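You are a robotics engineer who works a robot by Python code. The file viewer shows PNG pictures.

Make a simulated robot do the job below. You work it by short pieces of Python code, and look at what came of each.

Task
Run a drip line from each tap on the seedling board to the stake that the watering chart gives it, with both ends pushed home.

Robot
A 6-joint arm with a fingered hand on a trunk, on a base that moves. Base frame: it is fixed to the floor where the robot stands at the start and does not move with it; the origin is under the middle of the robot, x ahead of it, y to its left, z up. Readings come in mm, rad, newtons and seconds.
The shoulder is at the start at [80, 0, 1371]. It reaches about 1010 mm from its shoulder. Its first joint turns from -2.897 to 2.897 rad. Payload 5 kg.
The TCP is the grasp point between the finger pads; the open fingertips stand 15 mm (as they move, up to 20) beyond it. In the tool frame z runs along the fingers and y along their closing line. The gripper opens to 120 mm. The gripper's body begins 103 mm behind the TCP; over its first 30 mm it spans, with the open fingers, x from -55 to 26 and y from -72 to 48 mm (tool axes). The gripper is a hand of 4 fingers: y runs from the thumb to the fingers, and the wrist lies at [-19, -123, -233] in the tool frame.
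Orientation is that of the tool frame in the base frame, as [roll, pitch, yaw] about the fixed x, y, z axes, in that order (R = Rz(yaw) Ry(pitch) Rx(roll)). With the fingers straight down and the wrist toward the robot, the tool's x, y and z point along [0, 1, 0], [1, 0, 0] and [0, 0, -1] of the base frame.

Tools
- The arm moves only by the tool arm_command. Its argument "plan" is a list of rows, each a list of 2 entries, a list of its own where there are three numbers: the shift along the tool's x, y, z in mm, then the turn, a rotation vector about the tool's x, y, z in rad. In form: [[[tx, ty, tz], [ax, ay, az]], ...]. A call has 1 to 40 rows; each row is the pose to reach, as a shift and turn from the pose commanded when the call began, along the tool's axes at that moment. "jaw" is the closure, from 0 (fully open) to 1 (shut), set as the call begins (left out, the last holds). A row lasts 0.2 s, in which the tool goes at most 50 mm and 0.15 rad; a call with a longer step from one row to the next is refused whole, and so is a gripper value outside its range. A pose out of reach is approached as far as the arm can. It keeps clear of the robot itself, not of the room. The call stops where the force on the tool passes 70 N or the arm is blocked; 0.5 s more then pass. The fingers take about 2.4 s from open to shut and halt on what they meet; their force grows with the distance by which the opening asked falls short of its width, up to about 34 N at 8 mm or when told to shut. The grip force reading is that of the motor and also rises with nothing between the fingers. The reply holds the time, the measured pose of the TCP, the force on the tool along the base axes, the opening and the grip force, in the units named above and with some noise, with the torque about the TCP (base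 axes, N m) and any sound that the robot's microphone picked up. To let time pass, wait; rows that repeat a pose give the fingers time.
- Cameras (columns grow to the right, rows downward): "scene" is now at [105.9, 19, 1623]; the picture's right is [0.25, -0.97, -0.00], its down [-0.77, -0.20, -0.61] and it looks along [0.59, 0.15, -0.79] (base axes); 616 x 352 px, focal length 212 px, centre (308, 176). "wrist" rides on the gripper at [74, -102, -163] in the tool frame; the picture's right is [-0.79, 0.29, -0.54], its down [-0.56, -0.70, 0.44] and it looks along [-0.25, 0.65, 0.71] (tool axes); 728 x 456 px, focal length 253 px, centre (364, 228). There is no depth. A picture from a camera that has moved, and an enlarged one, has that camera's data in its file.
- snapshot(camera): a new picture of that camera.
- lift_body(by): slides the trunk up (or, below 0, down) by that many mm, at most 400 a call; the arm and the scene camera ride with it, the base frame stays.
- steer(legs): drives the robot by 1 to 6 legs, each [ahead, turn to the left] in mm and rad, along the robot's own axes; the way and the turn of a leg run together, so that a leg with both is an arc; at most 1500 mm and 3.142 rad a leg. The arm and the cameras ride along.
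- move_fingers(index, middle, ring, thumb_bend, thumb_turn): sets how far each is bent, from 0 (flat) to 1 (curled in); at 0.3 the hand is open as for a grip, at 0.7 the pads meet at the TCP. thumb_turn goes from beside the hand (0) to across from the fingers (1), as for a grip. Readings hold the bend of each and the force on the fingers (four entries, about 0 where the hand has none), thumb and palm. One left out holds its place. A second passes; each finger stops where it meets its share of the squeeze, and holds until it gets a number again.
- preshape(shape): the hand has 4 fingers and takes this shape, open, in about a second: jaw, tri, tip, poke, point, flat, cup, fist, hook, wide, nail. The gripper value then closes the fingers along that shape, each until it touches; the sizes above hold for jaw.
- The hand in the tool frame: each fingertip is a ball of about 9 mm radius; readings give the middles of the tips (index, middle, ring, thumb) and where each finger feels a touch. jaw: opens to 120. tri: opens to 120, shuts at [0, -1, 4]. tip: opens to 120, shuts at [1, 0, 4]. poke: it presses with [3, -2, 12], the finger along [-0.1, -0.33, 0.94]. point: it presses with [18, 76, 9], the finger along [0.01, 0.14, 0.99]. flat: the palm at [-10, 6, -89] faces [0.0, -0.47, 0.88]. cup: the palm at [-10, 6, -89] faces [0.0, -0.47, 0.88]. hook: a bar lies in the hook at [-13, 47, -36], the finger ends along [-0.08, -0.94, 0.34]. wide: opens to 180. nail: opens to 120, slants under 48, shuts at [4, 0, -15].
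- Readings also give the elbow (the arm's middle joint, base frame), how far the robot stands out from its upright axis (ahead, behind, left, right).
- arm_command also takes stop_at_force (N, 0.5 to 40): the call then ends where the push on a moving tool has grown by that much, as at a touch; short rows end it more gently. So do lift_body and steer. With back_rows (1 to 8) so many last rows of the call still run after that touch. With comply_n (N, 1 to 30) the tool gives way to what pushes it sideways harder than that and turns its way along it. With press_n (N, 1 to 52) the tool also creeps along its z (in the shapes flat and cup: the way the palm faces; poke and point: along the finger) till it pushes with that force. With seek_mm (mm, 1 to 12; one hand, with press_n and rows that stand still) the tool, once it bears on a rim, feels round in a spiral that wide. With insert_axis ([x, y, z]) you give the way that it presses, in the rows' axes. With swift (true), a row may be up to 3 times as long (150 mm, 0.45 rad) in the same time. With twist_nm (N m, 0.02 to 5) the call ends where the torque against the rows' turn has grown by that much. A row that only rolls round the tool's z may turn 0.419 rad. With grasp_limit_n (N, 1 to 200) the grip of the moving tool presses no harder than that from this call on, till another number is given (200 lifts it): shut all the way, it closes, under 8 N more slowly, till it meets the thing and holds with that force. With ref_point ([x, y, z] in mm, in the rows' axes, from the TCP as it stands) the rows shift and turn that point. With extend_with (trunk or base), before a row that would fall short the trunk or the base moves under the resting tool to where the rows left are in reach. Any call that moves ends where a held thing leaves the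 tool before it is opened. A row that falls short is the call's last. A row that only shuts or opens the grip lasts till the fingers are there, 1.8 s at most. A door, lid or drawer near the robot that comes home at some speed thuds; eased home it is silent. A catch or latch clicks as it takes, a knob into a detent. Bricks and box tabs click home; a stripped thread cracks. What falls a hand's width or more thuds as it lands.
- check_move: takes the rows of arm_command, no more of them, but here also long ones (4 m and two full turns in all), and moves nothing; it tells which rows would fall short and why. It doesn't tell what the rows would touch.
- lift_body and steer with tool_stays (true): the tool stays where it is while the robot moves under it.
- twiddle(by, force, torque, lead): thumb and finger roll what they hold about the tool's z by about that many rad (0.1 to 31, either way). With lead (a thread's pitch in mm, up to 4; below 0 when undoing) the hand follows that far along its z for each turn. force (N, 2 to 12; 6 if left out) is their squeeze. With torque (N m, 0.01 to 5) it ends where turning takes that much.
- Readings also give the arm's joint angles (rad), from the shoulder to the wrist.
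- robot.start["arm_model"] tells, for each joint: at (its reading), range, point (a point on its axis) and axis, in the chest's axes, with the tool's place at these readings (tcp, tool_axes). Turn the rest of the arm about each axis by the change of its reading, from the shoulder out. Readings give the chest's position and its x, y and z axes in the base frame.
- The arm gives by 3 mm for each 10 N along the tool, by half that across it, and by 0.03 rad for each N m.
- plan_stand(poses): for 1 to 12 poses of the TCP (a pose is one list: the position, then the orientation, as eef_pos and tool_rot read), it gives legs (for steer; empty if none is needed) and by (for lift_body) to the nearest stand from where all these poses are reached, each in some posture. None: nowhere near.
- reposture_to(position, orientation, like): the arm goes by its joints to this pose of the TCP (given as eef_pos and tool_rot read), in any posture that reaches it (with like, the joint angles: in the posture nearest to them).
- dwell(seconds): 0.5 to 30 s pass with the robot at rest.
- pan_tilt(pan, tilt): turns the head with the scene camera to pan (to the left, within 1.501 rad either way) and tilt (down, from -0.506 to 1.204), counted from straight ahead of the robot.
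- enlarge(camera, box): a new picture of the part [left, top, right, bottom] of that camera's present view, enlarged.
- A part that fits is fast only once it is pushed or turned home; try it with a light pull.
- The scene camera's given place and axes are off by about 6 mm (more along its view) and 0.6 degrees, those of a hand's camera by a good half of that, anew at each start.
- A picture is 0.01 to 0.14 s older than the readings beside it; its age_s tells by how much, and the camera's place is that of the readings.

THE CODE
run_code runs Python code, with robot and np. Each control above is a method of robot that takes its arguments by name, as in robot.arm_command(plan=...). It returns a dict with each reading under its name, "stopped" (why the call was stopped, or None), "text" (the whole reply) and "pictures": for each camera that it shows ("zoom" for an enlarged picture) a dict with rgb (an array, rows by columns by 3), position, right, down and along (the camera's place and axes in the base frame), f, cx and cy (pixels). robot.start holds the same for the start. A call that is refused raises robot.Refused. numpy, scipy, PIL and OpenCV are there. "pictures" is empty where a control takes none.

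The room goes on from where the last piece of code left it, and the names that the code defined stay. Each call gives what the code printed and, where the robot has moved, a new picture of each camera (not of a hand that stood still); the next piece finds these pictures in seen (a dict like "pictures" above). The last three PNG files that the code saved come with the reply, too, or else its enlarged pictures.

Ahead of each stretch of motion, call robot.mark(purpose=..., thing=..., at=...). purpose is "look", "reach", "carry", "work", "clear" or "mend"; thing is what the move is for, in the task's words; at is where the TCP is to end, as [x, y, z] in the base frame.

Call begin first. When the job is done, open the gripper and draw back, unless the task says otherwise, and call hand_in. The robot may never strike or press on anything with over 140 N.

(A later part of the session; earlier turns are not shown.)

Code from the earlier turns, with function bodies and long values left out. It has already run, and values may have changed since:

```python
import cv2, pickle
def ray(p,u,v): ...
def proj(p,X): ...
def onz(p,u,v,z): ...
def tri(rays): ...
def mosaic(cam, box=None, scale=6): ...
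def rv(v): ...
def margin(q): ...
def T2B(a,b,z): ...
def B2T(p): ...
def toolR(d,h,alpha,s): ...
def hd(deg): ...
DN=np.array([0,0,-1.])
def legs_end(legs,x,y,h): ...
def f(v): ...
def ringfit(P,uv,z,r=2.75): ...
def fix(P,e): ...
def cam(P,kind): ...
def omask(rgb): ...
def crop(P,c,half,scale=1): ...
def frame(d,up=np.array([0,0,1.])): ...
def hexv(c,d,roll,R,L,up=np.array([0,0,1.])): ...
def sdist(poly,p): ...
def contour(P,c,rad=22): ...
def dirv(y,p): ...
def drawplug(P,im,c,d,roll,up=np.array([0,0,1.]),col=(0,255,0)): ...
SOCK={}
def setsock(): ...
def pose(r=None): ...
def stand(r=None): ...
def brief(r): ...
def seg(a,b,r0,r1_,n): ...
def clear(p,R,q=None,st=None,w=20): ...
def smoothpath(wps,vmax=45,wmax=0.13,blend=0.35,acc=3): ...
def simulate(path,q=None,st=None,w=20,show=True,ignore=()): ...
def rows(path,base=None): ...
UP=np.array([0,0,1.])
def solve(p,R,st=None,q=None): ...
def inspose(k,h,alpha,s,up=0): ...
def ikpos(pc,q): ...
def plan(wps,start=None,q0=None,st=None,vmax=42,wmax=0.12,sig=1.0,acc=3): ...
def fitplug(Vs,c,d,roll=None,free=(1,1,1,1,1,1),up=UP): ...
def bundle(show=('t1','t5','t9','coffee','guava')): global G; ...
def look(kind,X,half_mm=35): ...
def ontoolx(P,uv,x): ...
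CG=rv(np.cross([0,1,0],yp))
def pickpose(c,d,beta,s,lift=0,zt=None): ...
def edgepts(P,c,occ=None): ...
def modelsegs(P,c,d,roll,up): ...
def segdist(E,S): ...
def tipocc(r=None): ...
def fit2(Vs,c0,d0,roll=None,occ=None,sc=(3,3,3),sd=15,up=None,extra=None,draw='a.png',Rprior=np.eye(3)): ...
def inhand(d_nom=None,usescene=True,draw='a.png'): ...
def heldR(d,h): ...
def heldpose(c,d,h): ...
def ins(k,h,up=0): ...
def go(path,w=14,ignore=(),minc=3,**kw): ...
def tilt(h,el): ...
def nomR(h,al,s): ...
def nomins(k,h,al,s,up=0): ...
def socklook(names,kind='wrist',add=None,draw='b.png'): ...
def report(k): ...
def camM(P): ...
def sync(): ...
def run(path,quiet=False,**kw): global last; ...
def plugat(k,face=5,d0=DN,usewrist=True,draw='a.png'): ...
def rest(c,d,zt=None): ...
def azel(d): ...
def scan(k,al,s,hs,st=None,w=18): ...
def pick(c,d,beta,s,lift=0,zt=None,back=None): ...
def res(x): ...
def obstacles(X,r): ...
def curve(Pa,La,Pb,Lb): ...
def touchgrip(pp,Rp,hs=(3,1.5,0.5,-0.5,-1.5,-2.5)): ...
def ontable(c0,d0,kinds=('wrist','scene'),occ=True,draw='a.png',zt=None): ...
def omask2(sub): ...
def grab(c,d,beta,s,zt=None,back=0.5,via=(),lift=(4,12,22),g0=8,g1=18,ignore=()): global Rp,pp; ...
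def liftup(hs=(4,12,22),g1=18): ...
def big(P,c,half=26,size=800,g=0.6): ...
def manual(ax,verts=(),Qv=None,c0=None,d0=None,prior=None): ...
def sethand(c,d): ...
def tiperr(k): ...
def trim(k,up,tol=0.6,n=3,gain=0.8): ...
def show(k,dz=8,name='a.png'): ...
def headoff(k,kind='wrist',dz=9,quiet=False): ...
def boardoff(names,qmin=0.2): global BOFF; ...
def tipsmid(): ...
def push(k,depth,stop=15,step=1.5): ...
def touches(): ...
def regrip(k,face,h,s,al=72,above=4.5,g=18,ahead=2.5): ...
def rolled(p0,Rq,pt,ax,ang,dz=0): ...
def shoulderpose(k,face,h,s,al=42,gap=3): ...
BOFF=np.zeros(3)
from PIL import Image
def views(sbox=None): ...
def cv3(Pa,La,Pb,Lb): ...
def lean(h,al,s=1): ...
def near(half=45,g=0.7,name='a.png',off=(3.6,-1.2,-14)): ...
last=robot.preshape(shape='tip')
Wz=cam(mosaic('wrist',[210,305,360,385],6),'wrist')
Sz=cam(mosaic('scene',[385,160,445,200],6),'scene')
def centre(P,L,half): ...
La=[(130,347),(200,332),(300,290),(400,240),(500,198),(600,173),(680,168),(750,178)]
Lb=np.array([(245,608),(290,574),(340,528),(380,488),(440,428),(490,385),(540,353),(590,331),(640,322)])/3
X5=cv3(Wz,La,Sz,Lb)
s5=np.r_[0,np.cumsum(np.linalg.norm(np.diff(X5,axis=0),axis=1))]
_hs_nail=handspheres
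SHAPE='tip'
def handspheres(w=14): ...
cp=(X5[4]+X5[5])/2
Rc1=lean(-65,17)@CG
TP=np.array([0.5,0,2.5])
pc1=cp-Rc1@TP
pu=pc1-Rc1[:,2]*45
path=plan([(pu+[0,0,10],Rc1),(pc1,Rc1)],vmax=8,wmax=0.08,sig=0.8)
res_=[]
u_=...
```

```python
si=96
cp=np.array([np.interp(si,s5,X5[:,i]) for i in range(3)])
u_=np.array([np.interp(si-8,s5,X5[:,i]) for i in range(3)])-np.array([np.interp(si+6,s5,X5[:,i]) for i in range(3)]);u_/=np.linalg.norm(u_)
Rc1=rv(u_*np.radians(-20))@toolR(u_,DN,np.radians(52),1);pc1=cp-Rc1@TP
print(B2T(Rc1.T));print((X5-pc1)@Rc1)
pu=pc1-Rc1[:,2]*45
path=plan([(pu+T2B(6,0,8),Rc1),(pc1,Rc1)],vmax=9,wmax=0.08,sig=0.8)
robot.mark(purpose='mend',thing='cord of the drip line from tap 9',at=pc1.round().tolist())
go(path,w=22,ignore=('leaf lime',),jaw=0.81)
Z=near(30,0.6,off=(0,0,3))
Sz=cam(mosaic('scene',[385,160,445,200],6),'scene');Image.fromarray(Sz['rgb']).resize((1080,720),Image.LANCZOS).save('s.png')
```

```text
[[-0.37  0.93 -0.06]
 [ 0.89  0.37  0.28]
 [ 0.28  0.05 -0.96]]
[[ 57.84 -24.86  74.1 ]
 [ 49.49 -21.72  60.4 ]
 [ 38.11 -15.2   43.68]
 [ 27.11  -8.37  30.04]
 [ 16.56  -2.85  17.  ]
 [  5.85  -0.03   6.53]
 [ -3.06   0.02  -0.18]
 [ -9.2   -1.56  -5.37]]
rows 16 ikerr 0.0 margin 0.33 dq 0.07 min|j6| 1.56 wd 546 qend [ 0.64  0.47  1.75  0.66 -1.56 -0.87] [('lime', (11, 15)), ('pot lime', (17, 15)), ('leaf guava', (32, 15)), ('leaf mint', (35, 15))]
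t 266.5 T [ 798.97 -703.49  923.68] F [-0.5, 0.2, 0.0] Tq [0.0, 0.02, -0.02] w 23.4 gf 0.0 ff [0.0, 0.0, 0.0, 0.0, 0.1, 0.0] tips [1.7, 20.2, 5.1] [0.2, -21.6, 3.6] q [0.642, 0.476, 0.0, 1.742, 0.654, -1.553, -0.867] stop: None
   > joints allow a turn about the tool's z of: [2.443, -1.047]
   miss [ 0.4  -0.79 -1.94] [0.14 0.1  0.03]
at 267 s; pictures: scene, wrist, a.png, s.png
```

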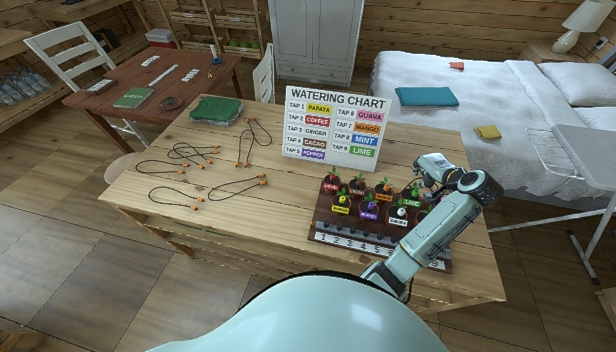

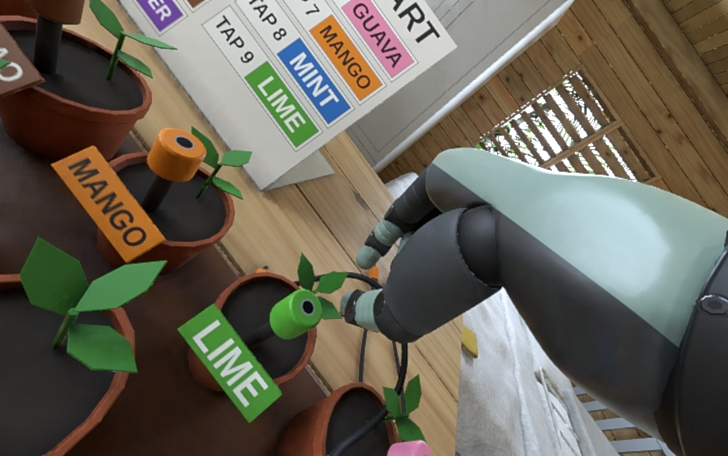

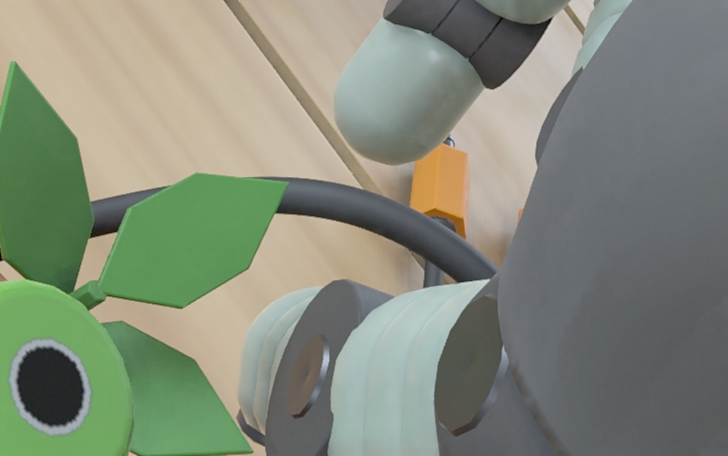

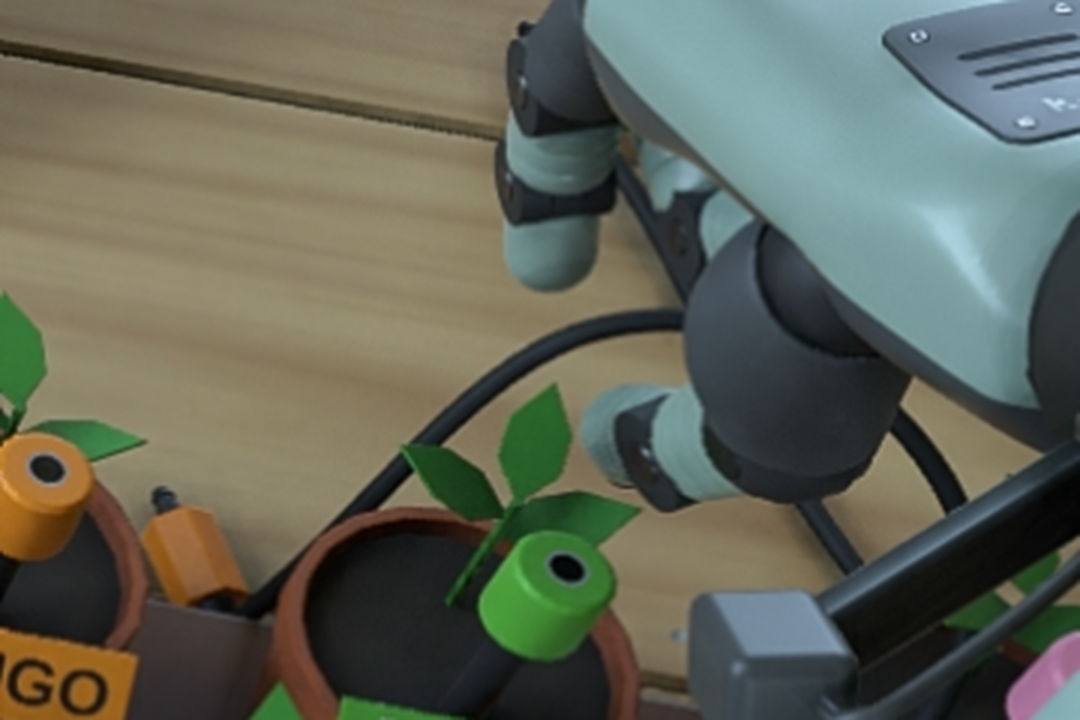

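```python
pn,Rn=pose()
Lz=[(100,217),(160,204),(290,196),(330,199),(370,211),(420,234),(470,265)]
print('wrist-wrist');Xa=cv3(Z,Lz,Wz,La+[(800,192)]);print((Xa-pn)@Rn)
Lb=np.array([(380,488),(440,428),(490,385),(540,353),(590,331),(640,321),(682,320),(730,326)])/3
print('wrist-scene');Xb=cv3(Z,Lz,Sz,Lb);print((Xb-pn)@Rn)
for i in (0,3): print(proj(Z,pn+Rn@np.array(last['fingertips'][i])),proj(Sz,pn+Rn@np.array(last['fingertips'][i]))*3)
```

```text
wrist-wrist
(100, 217) [ 789.93 -682.29  894.05] 0.0
(160, 204) [ 792.23 -685.49  901.9 ] 0.0
(290, 196) [ 796.87 -694.51  916.64] 0.0
(330, 199) [ 798.04 -697.77  920.7 ] 0.1
(370, 211) [ 798.87 -702.08  924.19] 0.0
(420, 234) [ 799.57 -708.16  927.93] 0.0
(470, 265) [ 799.45 -714.86  931.46] 0.0
[[ 27.31  -7.12  24.75]
 [ 22.34  -4.4   18.04]
 [ 10.12  -0.15   5.69]
 [  6.07   0.63   2.3 ]
 [  1.27   0.58  -0.59]
 [ -5.17  -0.22  -3.66]
 [-11.85  -2.03  -6.72]]
wrist-scene
(100, 217) [ 788.1  -682.08  895.83] 0.0
(160, 204) [ 790.21 -685.26  903.78] 0.0
(290, 196) [ 795.75 -694.37  917.57] 0.1
(330, 199) [ 796.44 -697.51  921.94] 0.0
(370, 211) [ 799.1  -702.13  924.03] 0.0
(420, 234) [ 800.61 -708.4   927.19] 0.0
(470, 265) [ 800.89 -715.22  930.43] 0.0
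[[ 27.87  -8.25  22.53]
 [ 22.97  -5.67  15.66]
 [ 10.5   -0.87   4.47]
 [  6.68  -0.4    0.64]
 [  1.16   0.72  -0.38]
 [ -5.65   0.44  -2.65]
 [-12.53  -1.13  -5.32]]
[386.23 107.26] [538.18 257.78]
[306.54 374.72] [620.87 440.87]
at 267 s; pictures: none, as the robot has not moved
```

```python
pn,Rn=pose()
run([(pn+Rn@np.array([0,0,-z_]),Rn) for z_ in (1.5,3.2,3.2,3.2,3.2,3.2,3.2)],jaw=1.0,grasp_limit_n=8)
Z=near(22,0.6,off=(0,0,3))
```

```text
t 268.4 T [ 798.02 -704.81  926.84] F [0.4, -0.2, 1.0] Tq [0.03, -0.01, -0.03] w 0.0 gf 7.9 ff [0.0, 0.1, 0.0, 0.1, 0.0, 0.0] tips [2.6, 5.4, 5.4] [0.9, -12.1, 3.8] q [0.642, 0.478, 0.0, 1.751, 0.654, -1.56, -0.862] stop: None
   > mean force: [-0.24, -0.06, 0.25]
   > joints allow a turn about the tool's z of: [2.443, -0.873]
   miss [-0.05 -1.48  0.09] [ 0.03 -0.09 -0.01]
at 268 s; pictures: scene, wrist, a.png
```

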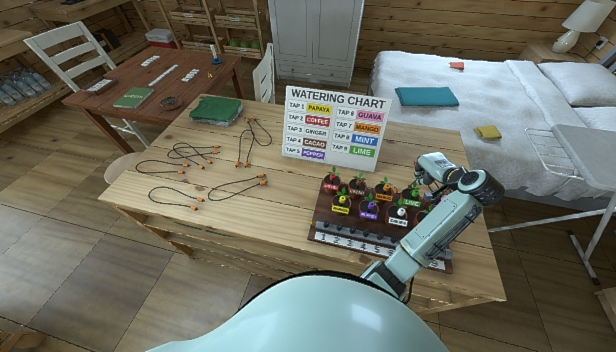

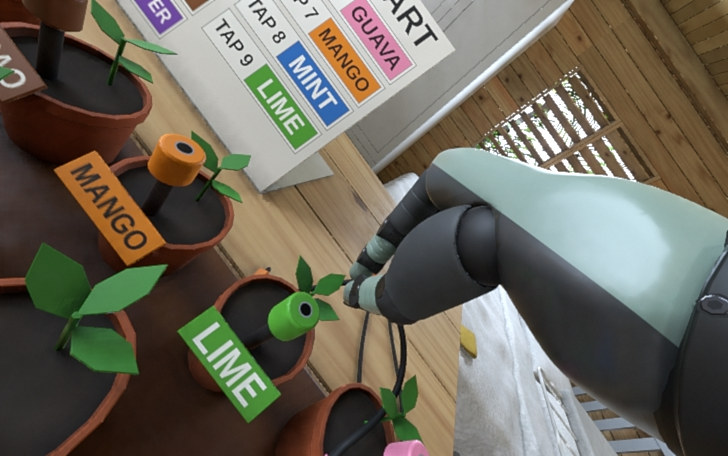

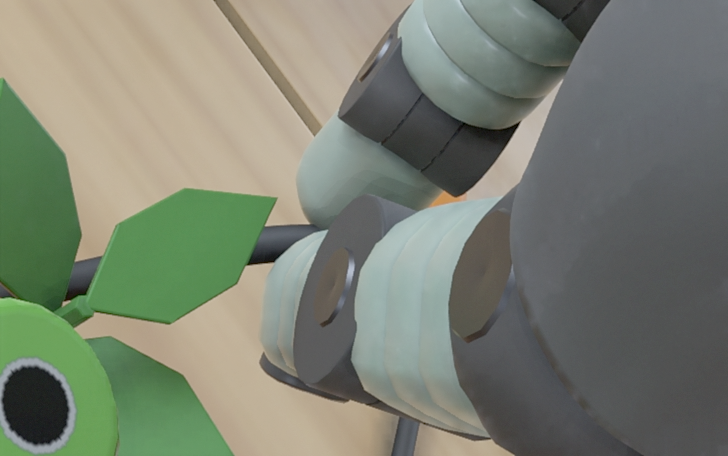

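```python
Sz=cam(mosaic('scene',[400,165,435,190],6),'scene');im=cv2.resize(Sz['rgb'],None,fx=5,fy=5,interpolation=cv2.INTER_CUBIC);Image.fromarray((255*(im/255.)**0.7).astype(np.uint8)).save('s.png')
pn,Rn=pose()
for i in (0,3): print(proj(Z,pn+Rn@np.array(last['fingertips'][i])),proj(Sz,pn+Rn@np.array(last['fingertips'][i]))*5)
for u in [(80,278),(265,246),(300,241)]:
    o,dd=ray(Z,*u);ot=(o-pn)@Rn;dt=dd@Rn
    print([ (ot+dt*(y_-ot[1])/dt[1]).round(1) for y_ in (-10,-6,-3,0)])
```

```text
[351.66 192.51] [503.33 382.81]
[327.48 309.37] [573.14 506.94]
[array([ 23.3, -10. ,  36.7]), array([21.2, -6. , 45.3]), array([19.6, -3. , 51.8]), array([18. ,  0. , 58.3])]
[array([ 12.4, -10. ,   2.3]), array([ 9.8, -6. ,  9.4]), array([ 7.8, -3. , 14.8]), array([ 5.8,  0. , 20.1])]
[array([ 10.4, -10. ,  -3.2]), array([ 7.7, -6. ,  3.7]), array([ 5.7, -3. ,  8.8]), array([ 3.7,  0. , 14. ])]
at 268 s; pictures: s.png
```

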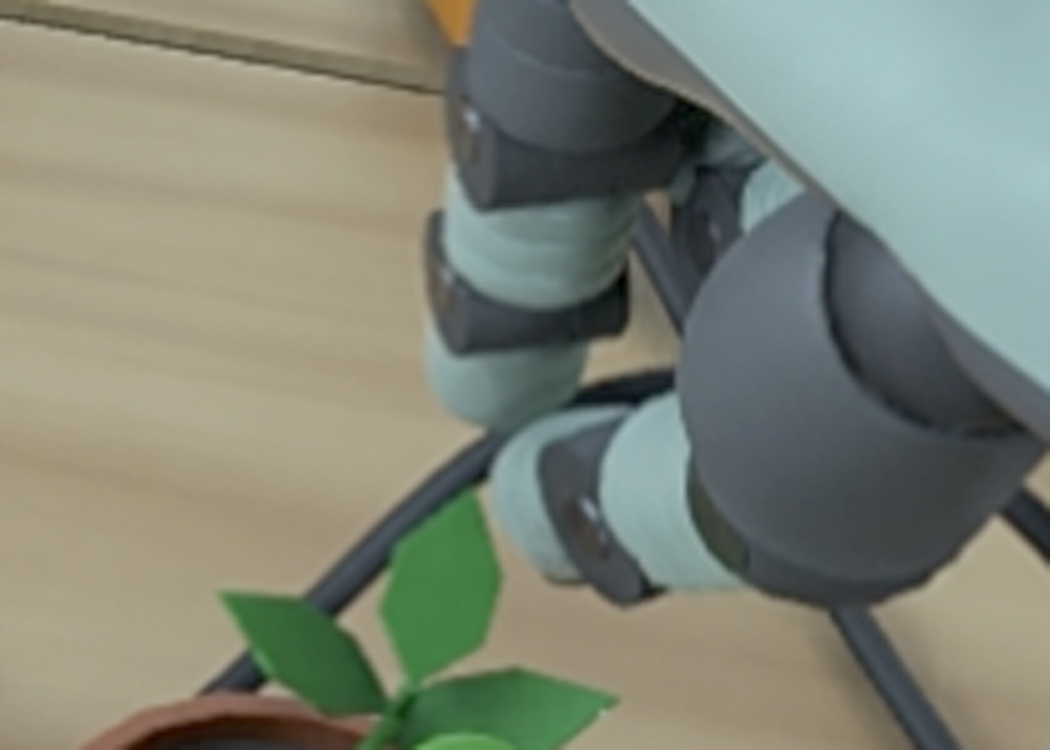

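```python
Lb=np.array([(225,688),(320,603),(380,545),(450,480),(495,445),(585,400),(665,381)])/5
Xb=cv3(Z,[(80,278),(262,246),(300,241)],Sz,Lb);print((Xb-pn)@Rn)
for u in Lb[-2:]:
    o,dd=ray(Sz,*u);ot=(o-pn)@Rn;dt=dd@Rn
    print([ (ot+dt*(y_-ot[1])/dt[1]).round(1) for y_ in (-6,-3,0,3)])
```

```text
(80, 278) [ 788.27 -688.63  888.71] 0.0
(262, 246) [ 798.61 -699.65  908.77] 0.0
(300, 241) [ 799.82 -701.96  913.55] 0.0
[[ 24.24 -11.76  32.93]
 [  7.34  -1.88  17.2 ]
 [  4.05  -0.52  13.08]]
[array([  5.5,  -6. , -19. ]), array([ 0.9, -3. , -9. ]), array([-3.8,  0. ,  0.9]), array([-8.5,  3. , 10.9])]
[array([ -3.3,  -6. , -20.6]), array([ -8.1,  -3. , -10.7]), array([-12.8,   0. ,  -0.7]), array([-17.6,   3. ,   9.3])]
at 268 s; pictures: none, as the robot has not moved
```

```python
pn,Rn=pose()
print([(k,round(v)) for k,v in sorted(clear(pn+Rn@np.array([0,0,15]),Rn,np.array(last['joint angles']),stand(),20).items(),key=lambda t:t[1])[:4]])
run([(pn+Rn@np.array([0,0,z_]),Rn) for z_ in (0,0,0,3,7,11,14,15)],jaw=0.83)
Z=near(22,0.6,off=(0,0,-3))
Sz=cam(mosaic('scene',[400,165,435,190],6),'scene');im=cv2.resize(Sz['rgb'],None,fx=5,fy=5,interpolation=cv2.INTER_CUBIC);Image.fromarray((255*(im/255.)**0.7).astype(np.uint8)).save('s.png')
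```

```text
[('leaf lime', -3), ('pot lime', 10), ('lime', 12), ('leaf guava', 28)]
t 271.0 T [ 802.96 -705.82  912.59] F [0.7, -0.2, -0.4] Tq [0.0, 0.03, -0.01] w 21.4 gf 0.0 ff [0.1, 0.1, 0.1, 0.1, 0.1, 0.0] tips [1.1, 19.8, 4.6] [-0.1, -20.6, 3.6] q [0.641, 0.469, 0.0, 1.716, 0.654, -1.525, -0.887] stop: None
   > joints allow a turn about the tool's z of: [2.443, -1.047]
   miss [ 0.71 -0.22  0.12] [ 0.01 -0.02 -0.1 ]
at 271 s; pictures: scene, wrist, a.png, s.png
```

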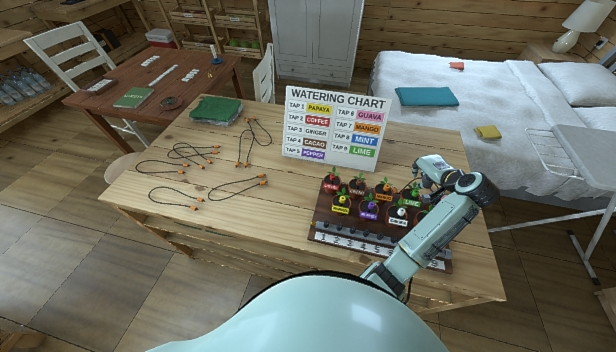

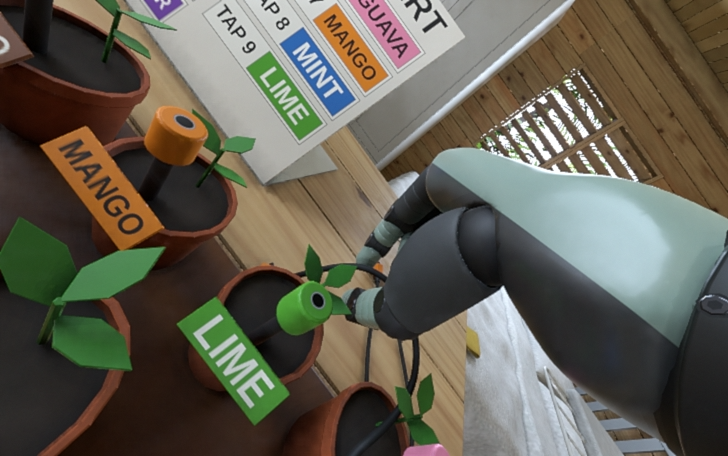

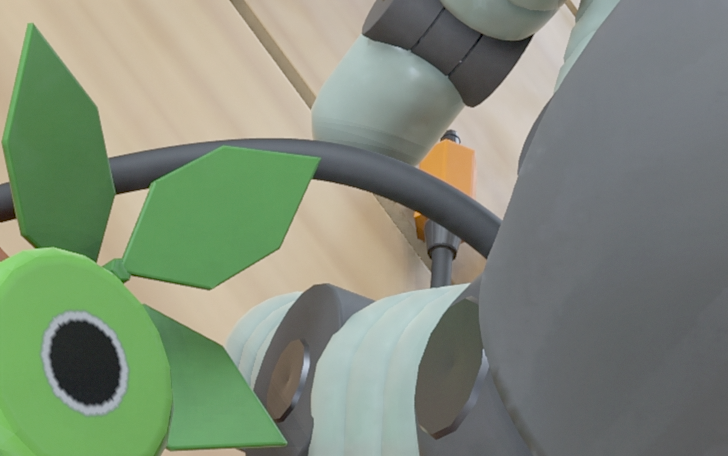

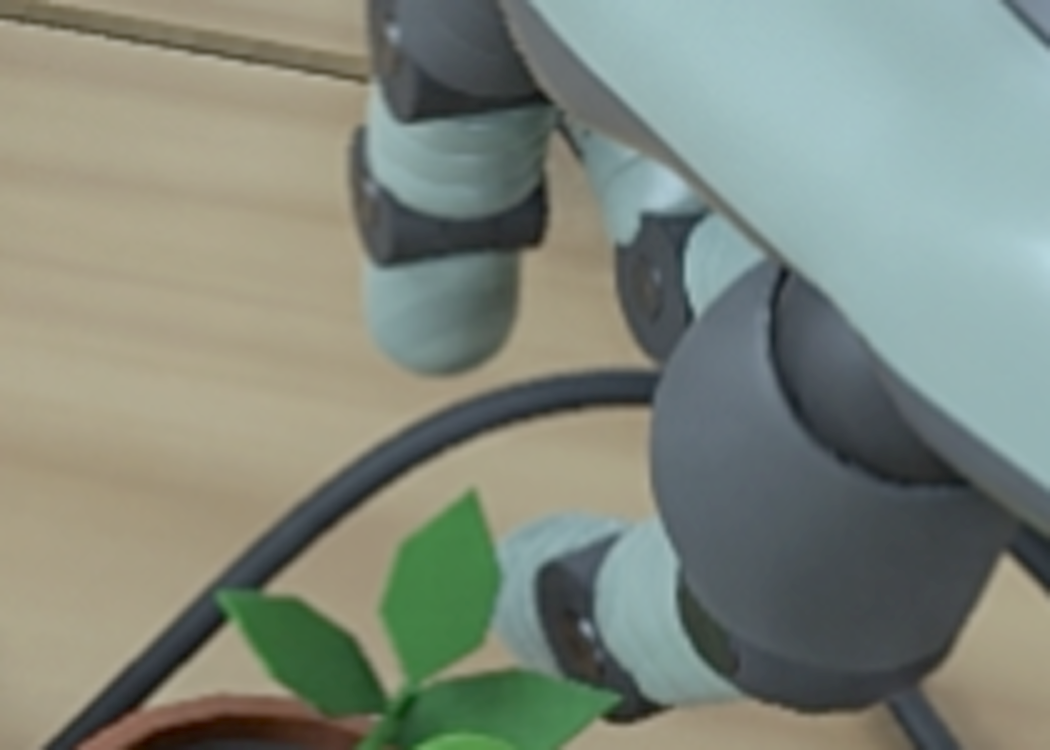

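```python
pn,Rn=pose()
run([(pn,Rn)]*3,jaw=1.0,grasp_limit_n=8,quiet=True)
pn,Rn=pose()
Rk=lean(-80,14)@CG
pk=T2B(752,-752,1078)
path=plan([(pn+T2B(10,-4,45),Rn),(T2B(805,-725,1035),None),(pk,Rk,'j')],vmax=18,wmax=0.06,sig=0.8)
robot.mark(purpose='mend',thing='loose end of the drip line from tap 9, to the lime stake',at=pk.round().tolist())
go(path,w=2,ignore=('leaf lime',))
W0,Sm=views([350,120,490,280])
```

```text
rows 13 ikerr 6.9 margin 0.00 dq 0.05 min|j6| 1.53 wd 549 qend [ 0.62  0.76  1.91  0.34 -2.01 -0.63] [('lime', (14, 0)), ('pot lime', (20, 0)), ('leaf guava', (29, 0)), ('leaf mint', (37, 0))]
NOT RUN would fall short: row 13 (row 13: joint 5 at its end (1 is at the shoulder); short by 5.0 mm and 0.017 rad; the last pose is in reach with the trunk moved by 50.0 mm; with extend_with the robot looks for a place from which the rows are in reach)
Traceback (most recent call last):
  File "code143", line 9, in <module>
    go(path,w=2,ignore=('leaf lime',))
    ~~^^^^^^^^^^^^^^^^^^^^^^^^^^^^^^^^
  File "code33", line 6, in go
    print('NOT RUN',txt.split('\n')[0]);raise RuntimeError('path')
                                        ^^^^^^^^^^^^^^^^^^^^^^^^^^
RuntimeError: path
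at 273 s; pictures: scene, wrist
```

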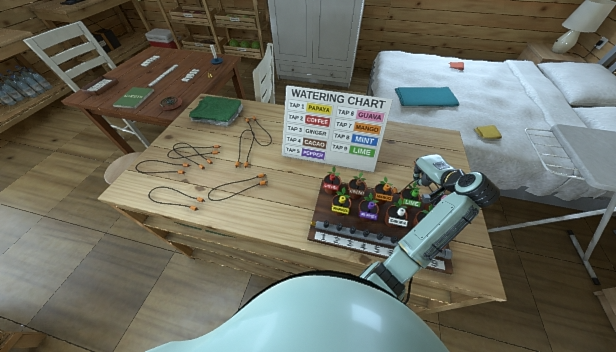

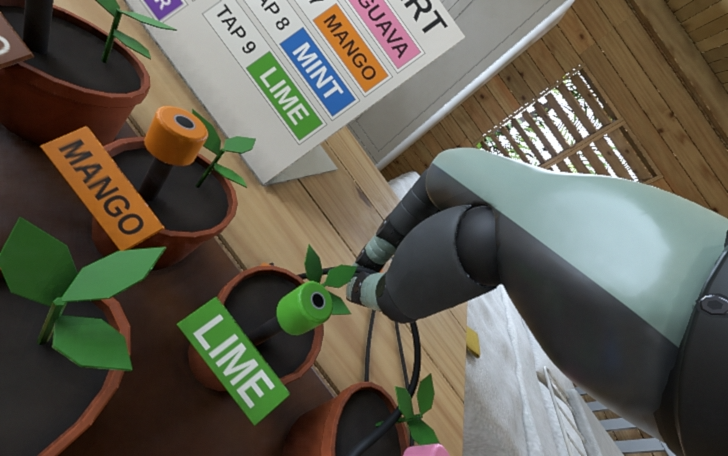

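```python
pn,Rn=pose()
Rk=rv(UP*np.radians(-10))@Rn@rv(np.array([0,-0.22,0]));print(B2T(Rk.T),solve(pk,Rk))
path=plan([(pn+T2B(10,-4,45),Rn),(T2B(805,-725,1035),None),(pk,Rk,'j')],vmax=18,wmax=0.06,sig=0.8)
go(path,w=2,ignore=('leaf lime',))
W0,Sm=views([350,120,490,280])
```

```text
[[-0.13  0.96 -0.25]
 [ 0.91  0.21  0.35]
 [ 0.39 -0.18 -0.9 ]] [ 0.67  0.6   0.    2.09  0.45 -1.78 -0.69]
rows 13 ikerr 0.0 margin 0.23 dq 0.05 min|j6| 1.53 wd 549 qend [ 0.67  0.6   2.09  0.45 -1.78 -0.69] [('lime', (14, 0)), ('pot lime', (20, 0)), ('leaf guava', (29, 0)), ('leaf mint', (37, 0))]
t 276.0 T [ 752.06 -750.39 1079.14] F [0.1, -0.4, -0.5] Tq [-0.01, 0.02, -0.01] w 0.2 gf 8.1 ff [0.0, 0.0, 0.1, 0.1, 0.0, 0.0] tips [4.5, 3.4, 5.8] [0.4, -9.1, 2.7] q [0.665, 0.604, 0.0, 2.089, 0.433, -1.787, -0.686] stop: None
   > joints allow a turn about the tool's z of: [2.094, -0.524]
   miss [0.06 1.61 1.14] [-0.27  0.23 -0.04]
at 278 s; pictures: scene, wrist, w.png, s.png
```

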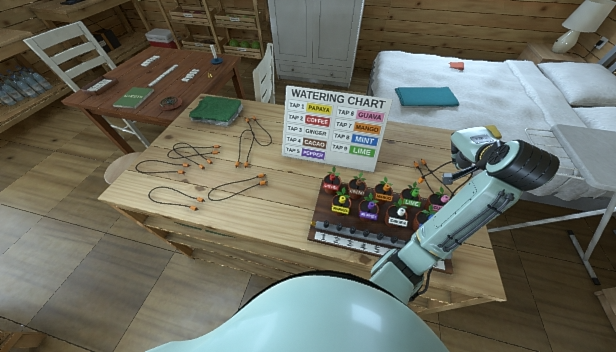

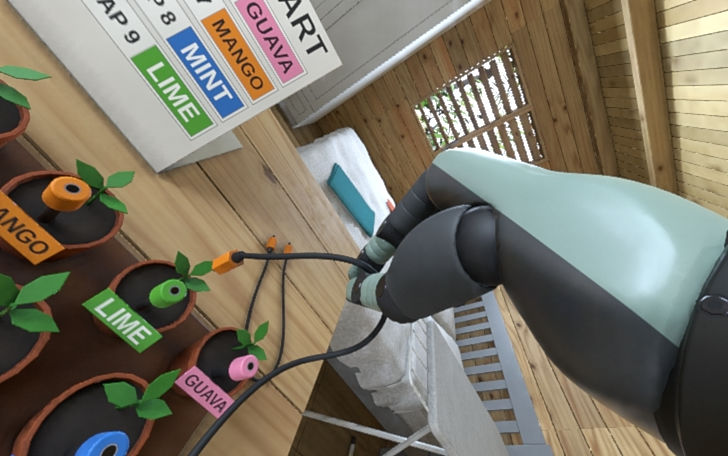

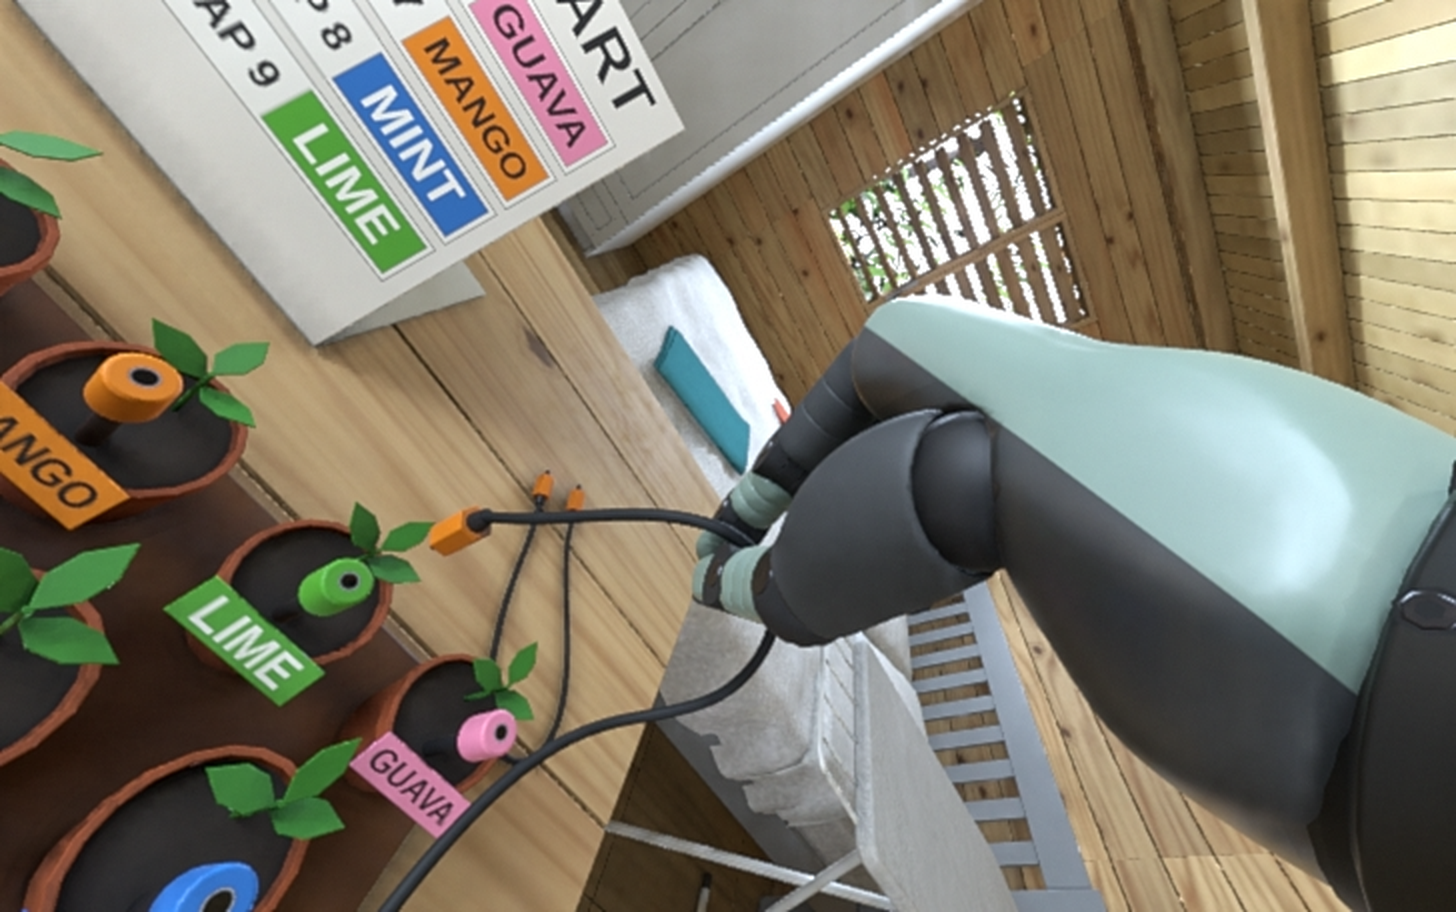

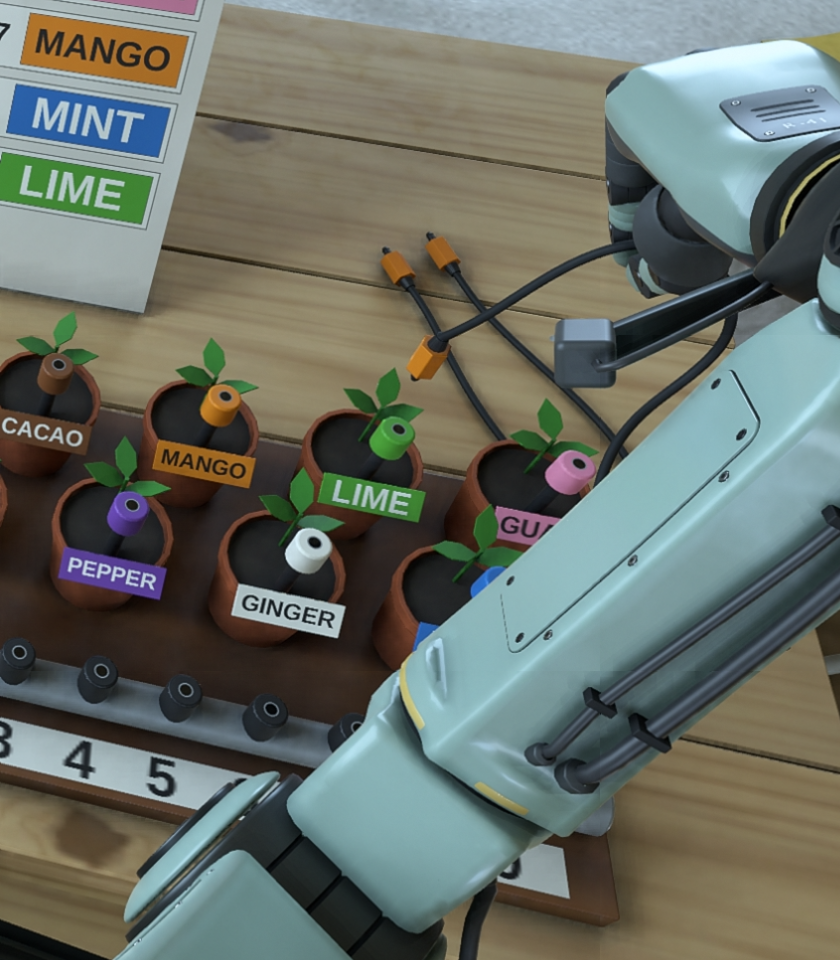

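```python
def hang(X0,k='lime'):
    Vs=[look('wrist',X0,30),look('scene',X0,40)]
    c,d,ro,cost,off=fit2(Vs,X0,DN,None,None,sc=(6,6,6),sd=10)
    print('barb - socket',B2T(c+20*d-SOCK[k]-BOFF),'centre',B2T(c-SOCK[k]-BOFF),'lean',np.degrees(B2T(d)[:2]),'cost %.3f'%cost,off);return c,d
X,e=tri([ray(W0,228,264),ray(Sm,428,358)]);print(B2T(X),e)
c,d=hang(X)
socklook(['lime','mango','guava']);socklook(['lime','mango','ginger'],kind='scene',draw='c.png');print(B2T(BOFF))
```

```text
[ 753.62 -692.84  973.21] [0.540604027336078, 0.5406040273359799]
barb - socket [28.53 -2.24 12.04] centre [28.16 -1.6  32.02] lean [ 1.05 -1.86] cost 0.073 [-0.39 -0.19]
lime seen-model [-1.02  1.56 -0.74] r 3.30
mango seen-model [-1.16  2.11 -0.01] r 3.30
guava seen-model [-1.11  0.62 -0.93] r 3.31
lime seen-model [-0.6   1.09 -0.94] r 3.21
mango seen-model [-0.61  1.18 -0.79] r 3.22
ginger seen-model [-0.72  1.15 -0.86] r 3.34
[-0.75 -1.74  0.  ]
at 278 s; pictures: a.png, b.png, c.png
```

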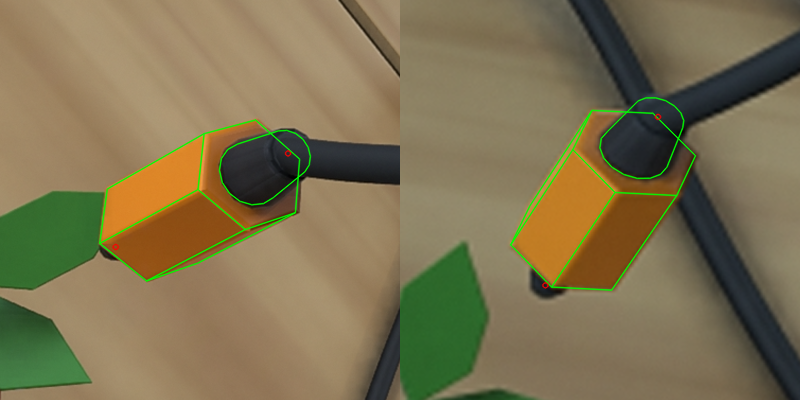

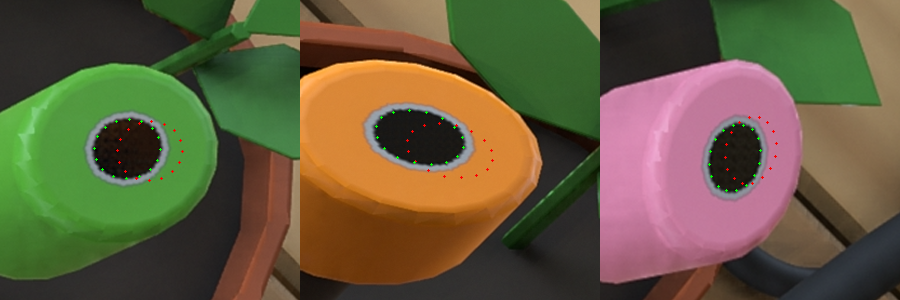

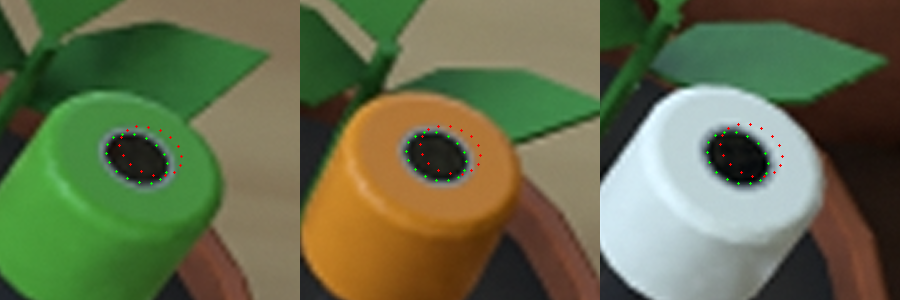

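```python
def seenoff(kind,k):
    P=look(kind,SOCK[k],16);uv,rr=ringfit(P,proj(P,SOCK[k]),SOCK[k][2],3.1);return onz(P,*uv,SOCK[k][2])-SOCK[k]
E0={(kind,k):seenoff(kind,k) for kind in ('wrist','scene') for k in ('lime','mango','ginger')}
for k_,v_ in E0.items(): print(k_,B2T(v_))
def hang(X0,k='lime',nb=('mango',)):
    Vs=[]
    for kind,hm in (('wrist',30),('scene',40)):
        e=E0[kind,k]+np.mean([seenoff(kind,n_)-E0[kind,n_] for n_ in nb],0);P=look(kind,X0,hm);P['position']=P['position']-e;Vs.append(P)
    c,d,ro,cost,off=fit2(Vs,X0,DN,None,None,sc=(6,6,6),sd=10)
    print('barb - socket',B2T(c+20*d-SOCK[k]),'centre',B2T(c-SOCK[k]),'lean',np.degrees(B2T(d)[:2]),'cost %.3f'%cost,off)
    Image.fromarray(np.hstack([big(P,SOCK[k]+[0,0,10],24,500,0.7)['show'] for P in Vs])).save('b.png');return c,d
c,d=hang(c)
pn,Rn=pose();mv=SOCK['lime']+[0,0,25]-c
run(plan([(pn+mv,Rn)],vmax=6))
last=robot.dwell(seconds=0.5);sync()
c,d=hang(c+mv)
```

```text
('wrist', 'lime') [-1.41  1.66  0.  ]
('wrist', 'mango') [-1.16  2.11  0.  ]
('wrist', 'ginger') [-0.02  0.09  0.  ]
('scene', 'lime') [-1.33  1.49  0.  ]
('scene', 'mango') [-1.22  1.4   0.  ]
('scene', 'ginger') [-1.26  1.45  0.  ]
barb - socket [29.31 -5.64 11.92] centre [28.93 -5.01 31.91] lean [ 1.09 -1.82] cost 0.072 [-0.25 -0.26]
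t 279.6 T [ 722.92 -746.78 1072.2 ] F [-0.5, -0.5, 0.2] Tq [0.02, 0.02, -0.01] w 0.2 gf 7.8 ff [0.1, 0.0, 0.0, 0.0, 0.1, 0.1] tips [4.5, 3.4, 5.8] [0.4, -9.1, 2.7] q [0.7, 0.555, 0.0, 2.169, 0.464, -1.822, -0.686] stop: None
   > joints allow a turn about the tool's z of: [2.094, -0.349]
   miss [-0.21 -1.4  -0.03] [-0.05  0.02  0.07]
barb - socket [0. 0. 5.] centre [ 0.  0. 25.] lean [0. 0.] cost 0.000 [0. 0.]
at 281 s; pictures: scene, wrist, a.png, b.png
```

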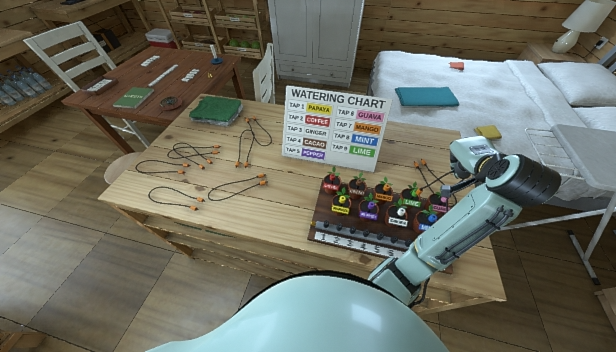

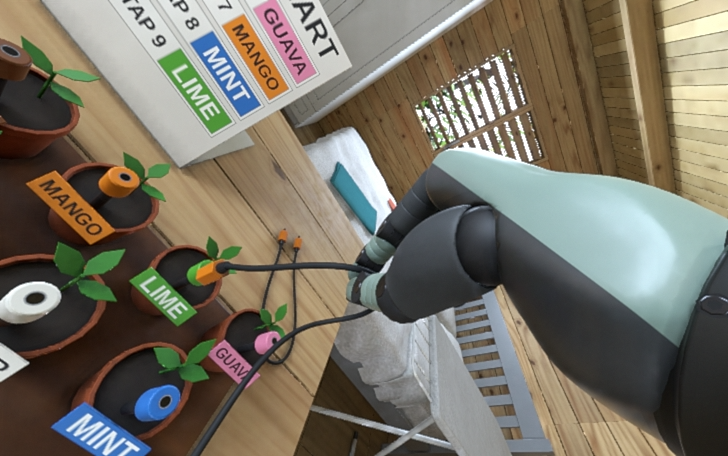

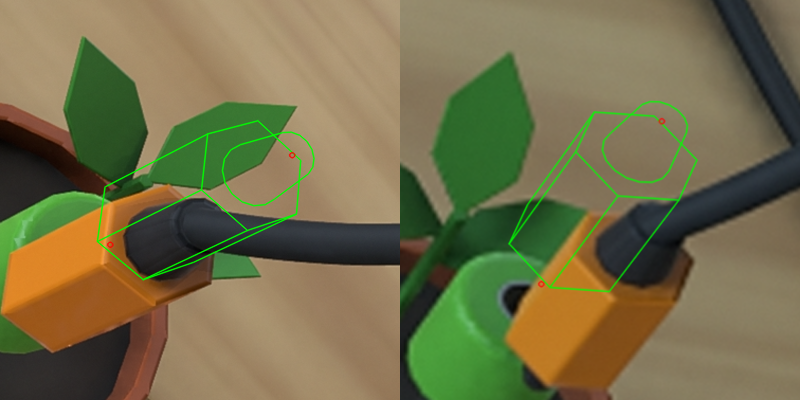

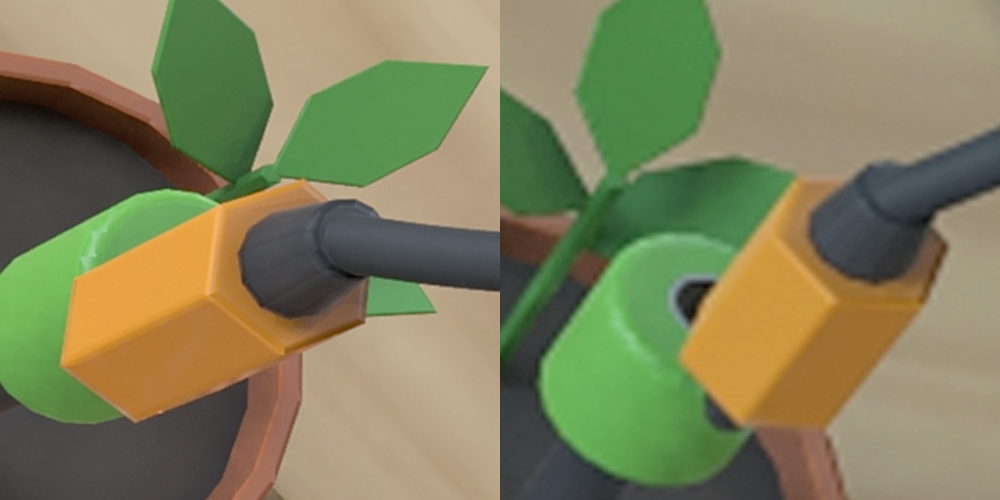

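```python
def blob(X0,hm=(45,60)):
    rs=[]
    for kind,h_ in zip(('wrist','scene'),hm):
        P=look(kind,X0,h_);hsv=cv2.cvtColor(P['rgb'],cv2.COLOR_RGB2HSV);m=((hsv[...,0]>=10)&(hsv[...,0]<=22)&(hsv[...,1]>175)&(hsv[...,2]>70)).astype(np.uint8)
        m=cv2.morphologyEx(m,cv2.MORPH_OPEN,np.ones((3,3),np.uint8));n,lab,st_,ce=cv2.connectedComponentsWithStats(m);s=P['f']/((X0-P['position'])@P['along']);u=proj(P,X0)
        i=min((i for i in range(1,n) if st_[i,4]>60*s*s),key=lambda i:np.linalg.norm(ce[i]-u));hull=cv2.convexHull(np.argwhere(lab==i)[:,::-1].astype(np.int32));M=cv2.moments(hull)
        rs.append(ray(P,M['m10']/M['m00']+.5,M['m01']/M['m00']+.5))
    return tri(rs)
X,e=blob(c+[0,0,-5]);print(B2T(X-SOCK['lime']),e)
c,d=hang(X+T2B(1.4,-1.5,0))
```

```text
[-15.83   1.83  19.7 ] [0.020938746515889874, 0.02093874651605804]
barb - socket [-13.17  -0.21   1.56] centre [-13.86   0.24  21.55] lean [ 1.96 -1.28] cost 0.078 [-0.37 -0.39]
at 281 s; pictures: a.png, b.png
```

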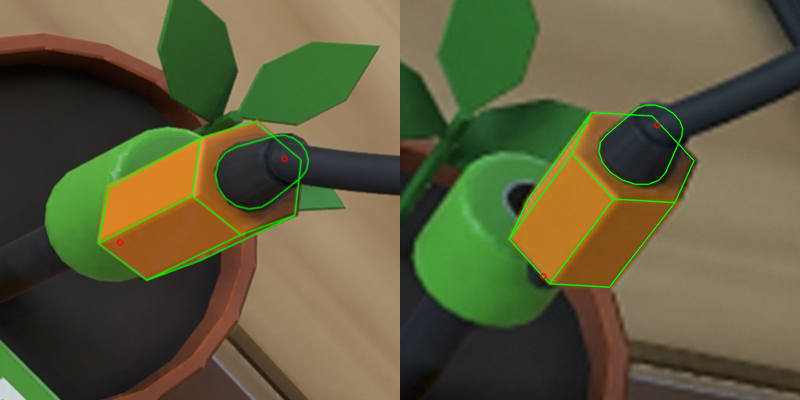

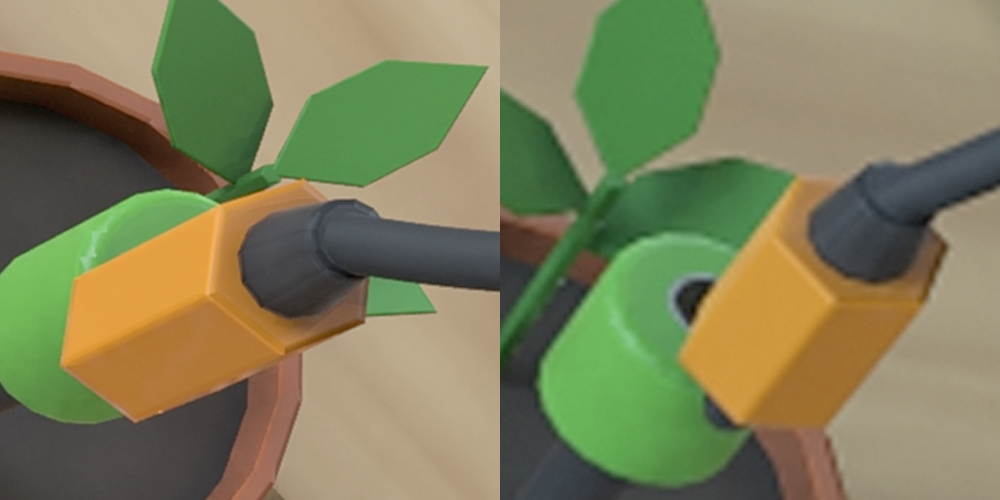

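```python
def nudge(mv,vmax=4,wait=0.6,**kw):
    global last
    pn,Rn=pose();n=max(2,int(np.ceil(np.linalg.norm(mv)/vmax))+1);t=(1-np.cos(np.linspace(0,np.pi,n+1)[1:]))/2
    run([(pn+mv*t_,Rn) for t_ in t]+[(pn+mv,Rn)]*int(wait/0.2),quiet=True,**kw);print('moved',B2T(pose()[0]-pn),'F',last['ft_force'],last['stopped'])
nudge(T2B(9.3,0.3,1.0))
X,e=blob(SOCK['lime']+[0,0,23]);c,d=hang(X+T2B(1.4,-1.5,0))
```

```text
moved [8.97 0.14 0.08] F [0.5, -0.4, -0.4] None
barb - socket [-8.05  1.98  3.21] centre [-8.15  2.39 23.2 ] lean [ 0.31 -1.15] cost 0.091 [-0.98 -0.2 ]
at 283 s; pictures: scene, wrist, a.png, b.png
```

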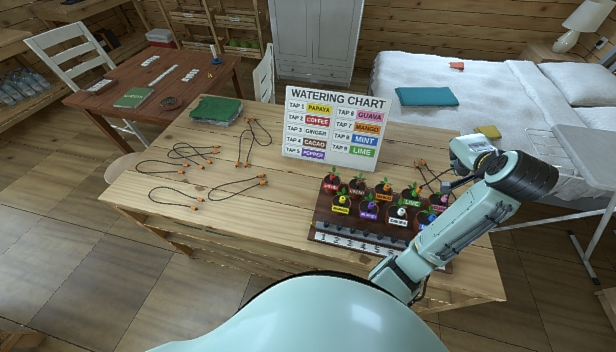

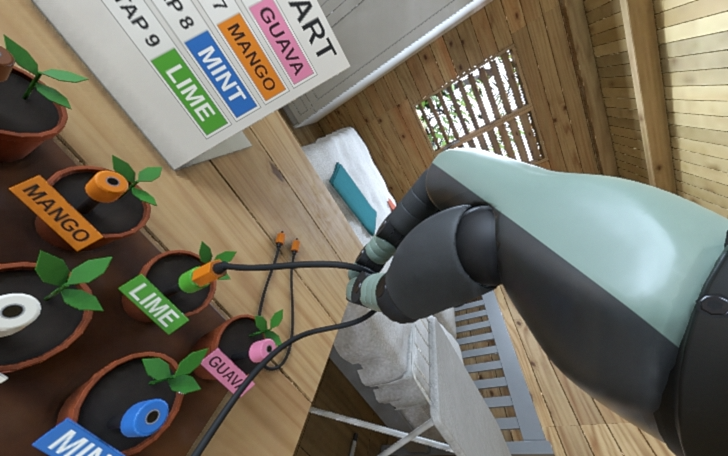

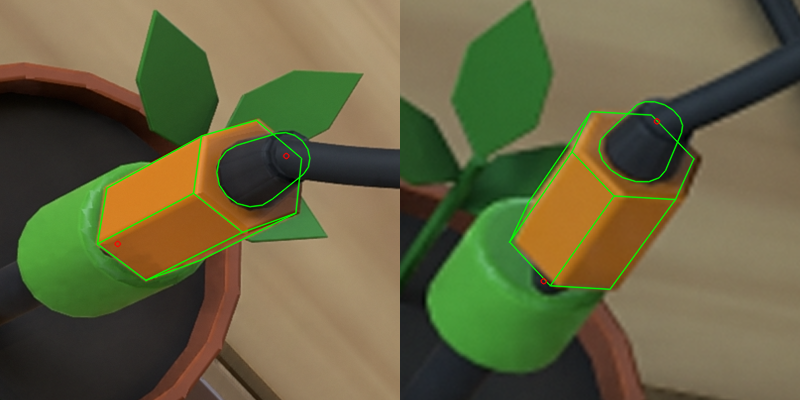

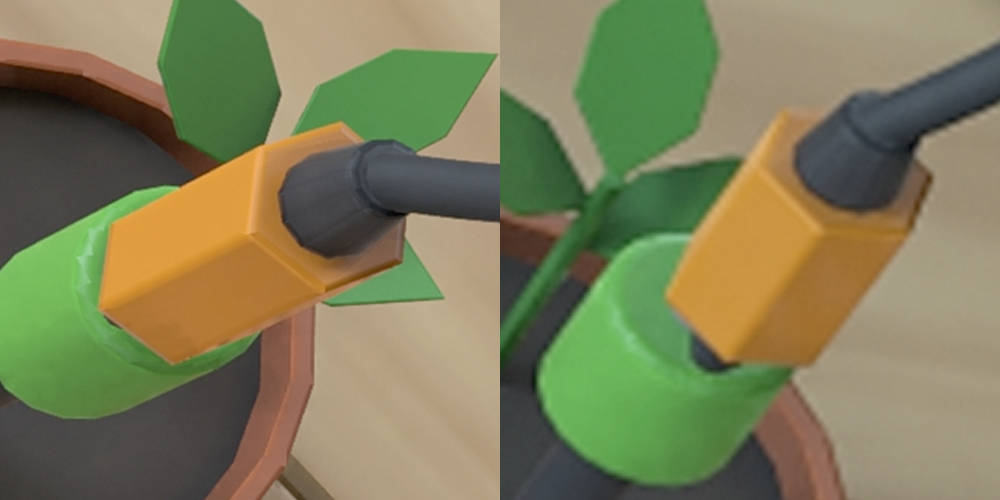

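```python
for k_ in ('mango','ginger'): print(k_,B2T(seenoff('wrist',k_)),B2T(seenoff('scene',k_)))
c,d=hang(c)
last=robot.dwell(seconds=2.0);sync()
c,d=hang(c)
```

```text
mango [-1.98  1.3   0.  ] [-1.22  1.31  0.  ]
ginger [-1.97  1.58  0.  ] [-1.27  1.39  0.  ]
barb - socket [-8.13  2.05  3.42] centre [-8.26  2.43 23.42] lean [ 0.36 -1.1 ] cost 0.088 [-0.91 -0.09]
barb - socket [-5.78  2.08  3.36] centre [-6.22  2.42 23.36] lean [ 1.26 -0.98] cost 0.085 [-0.85 -0.15]
at 285 s; pictures: scene, wrist, a.png, b.png
```

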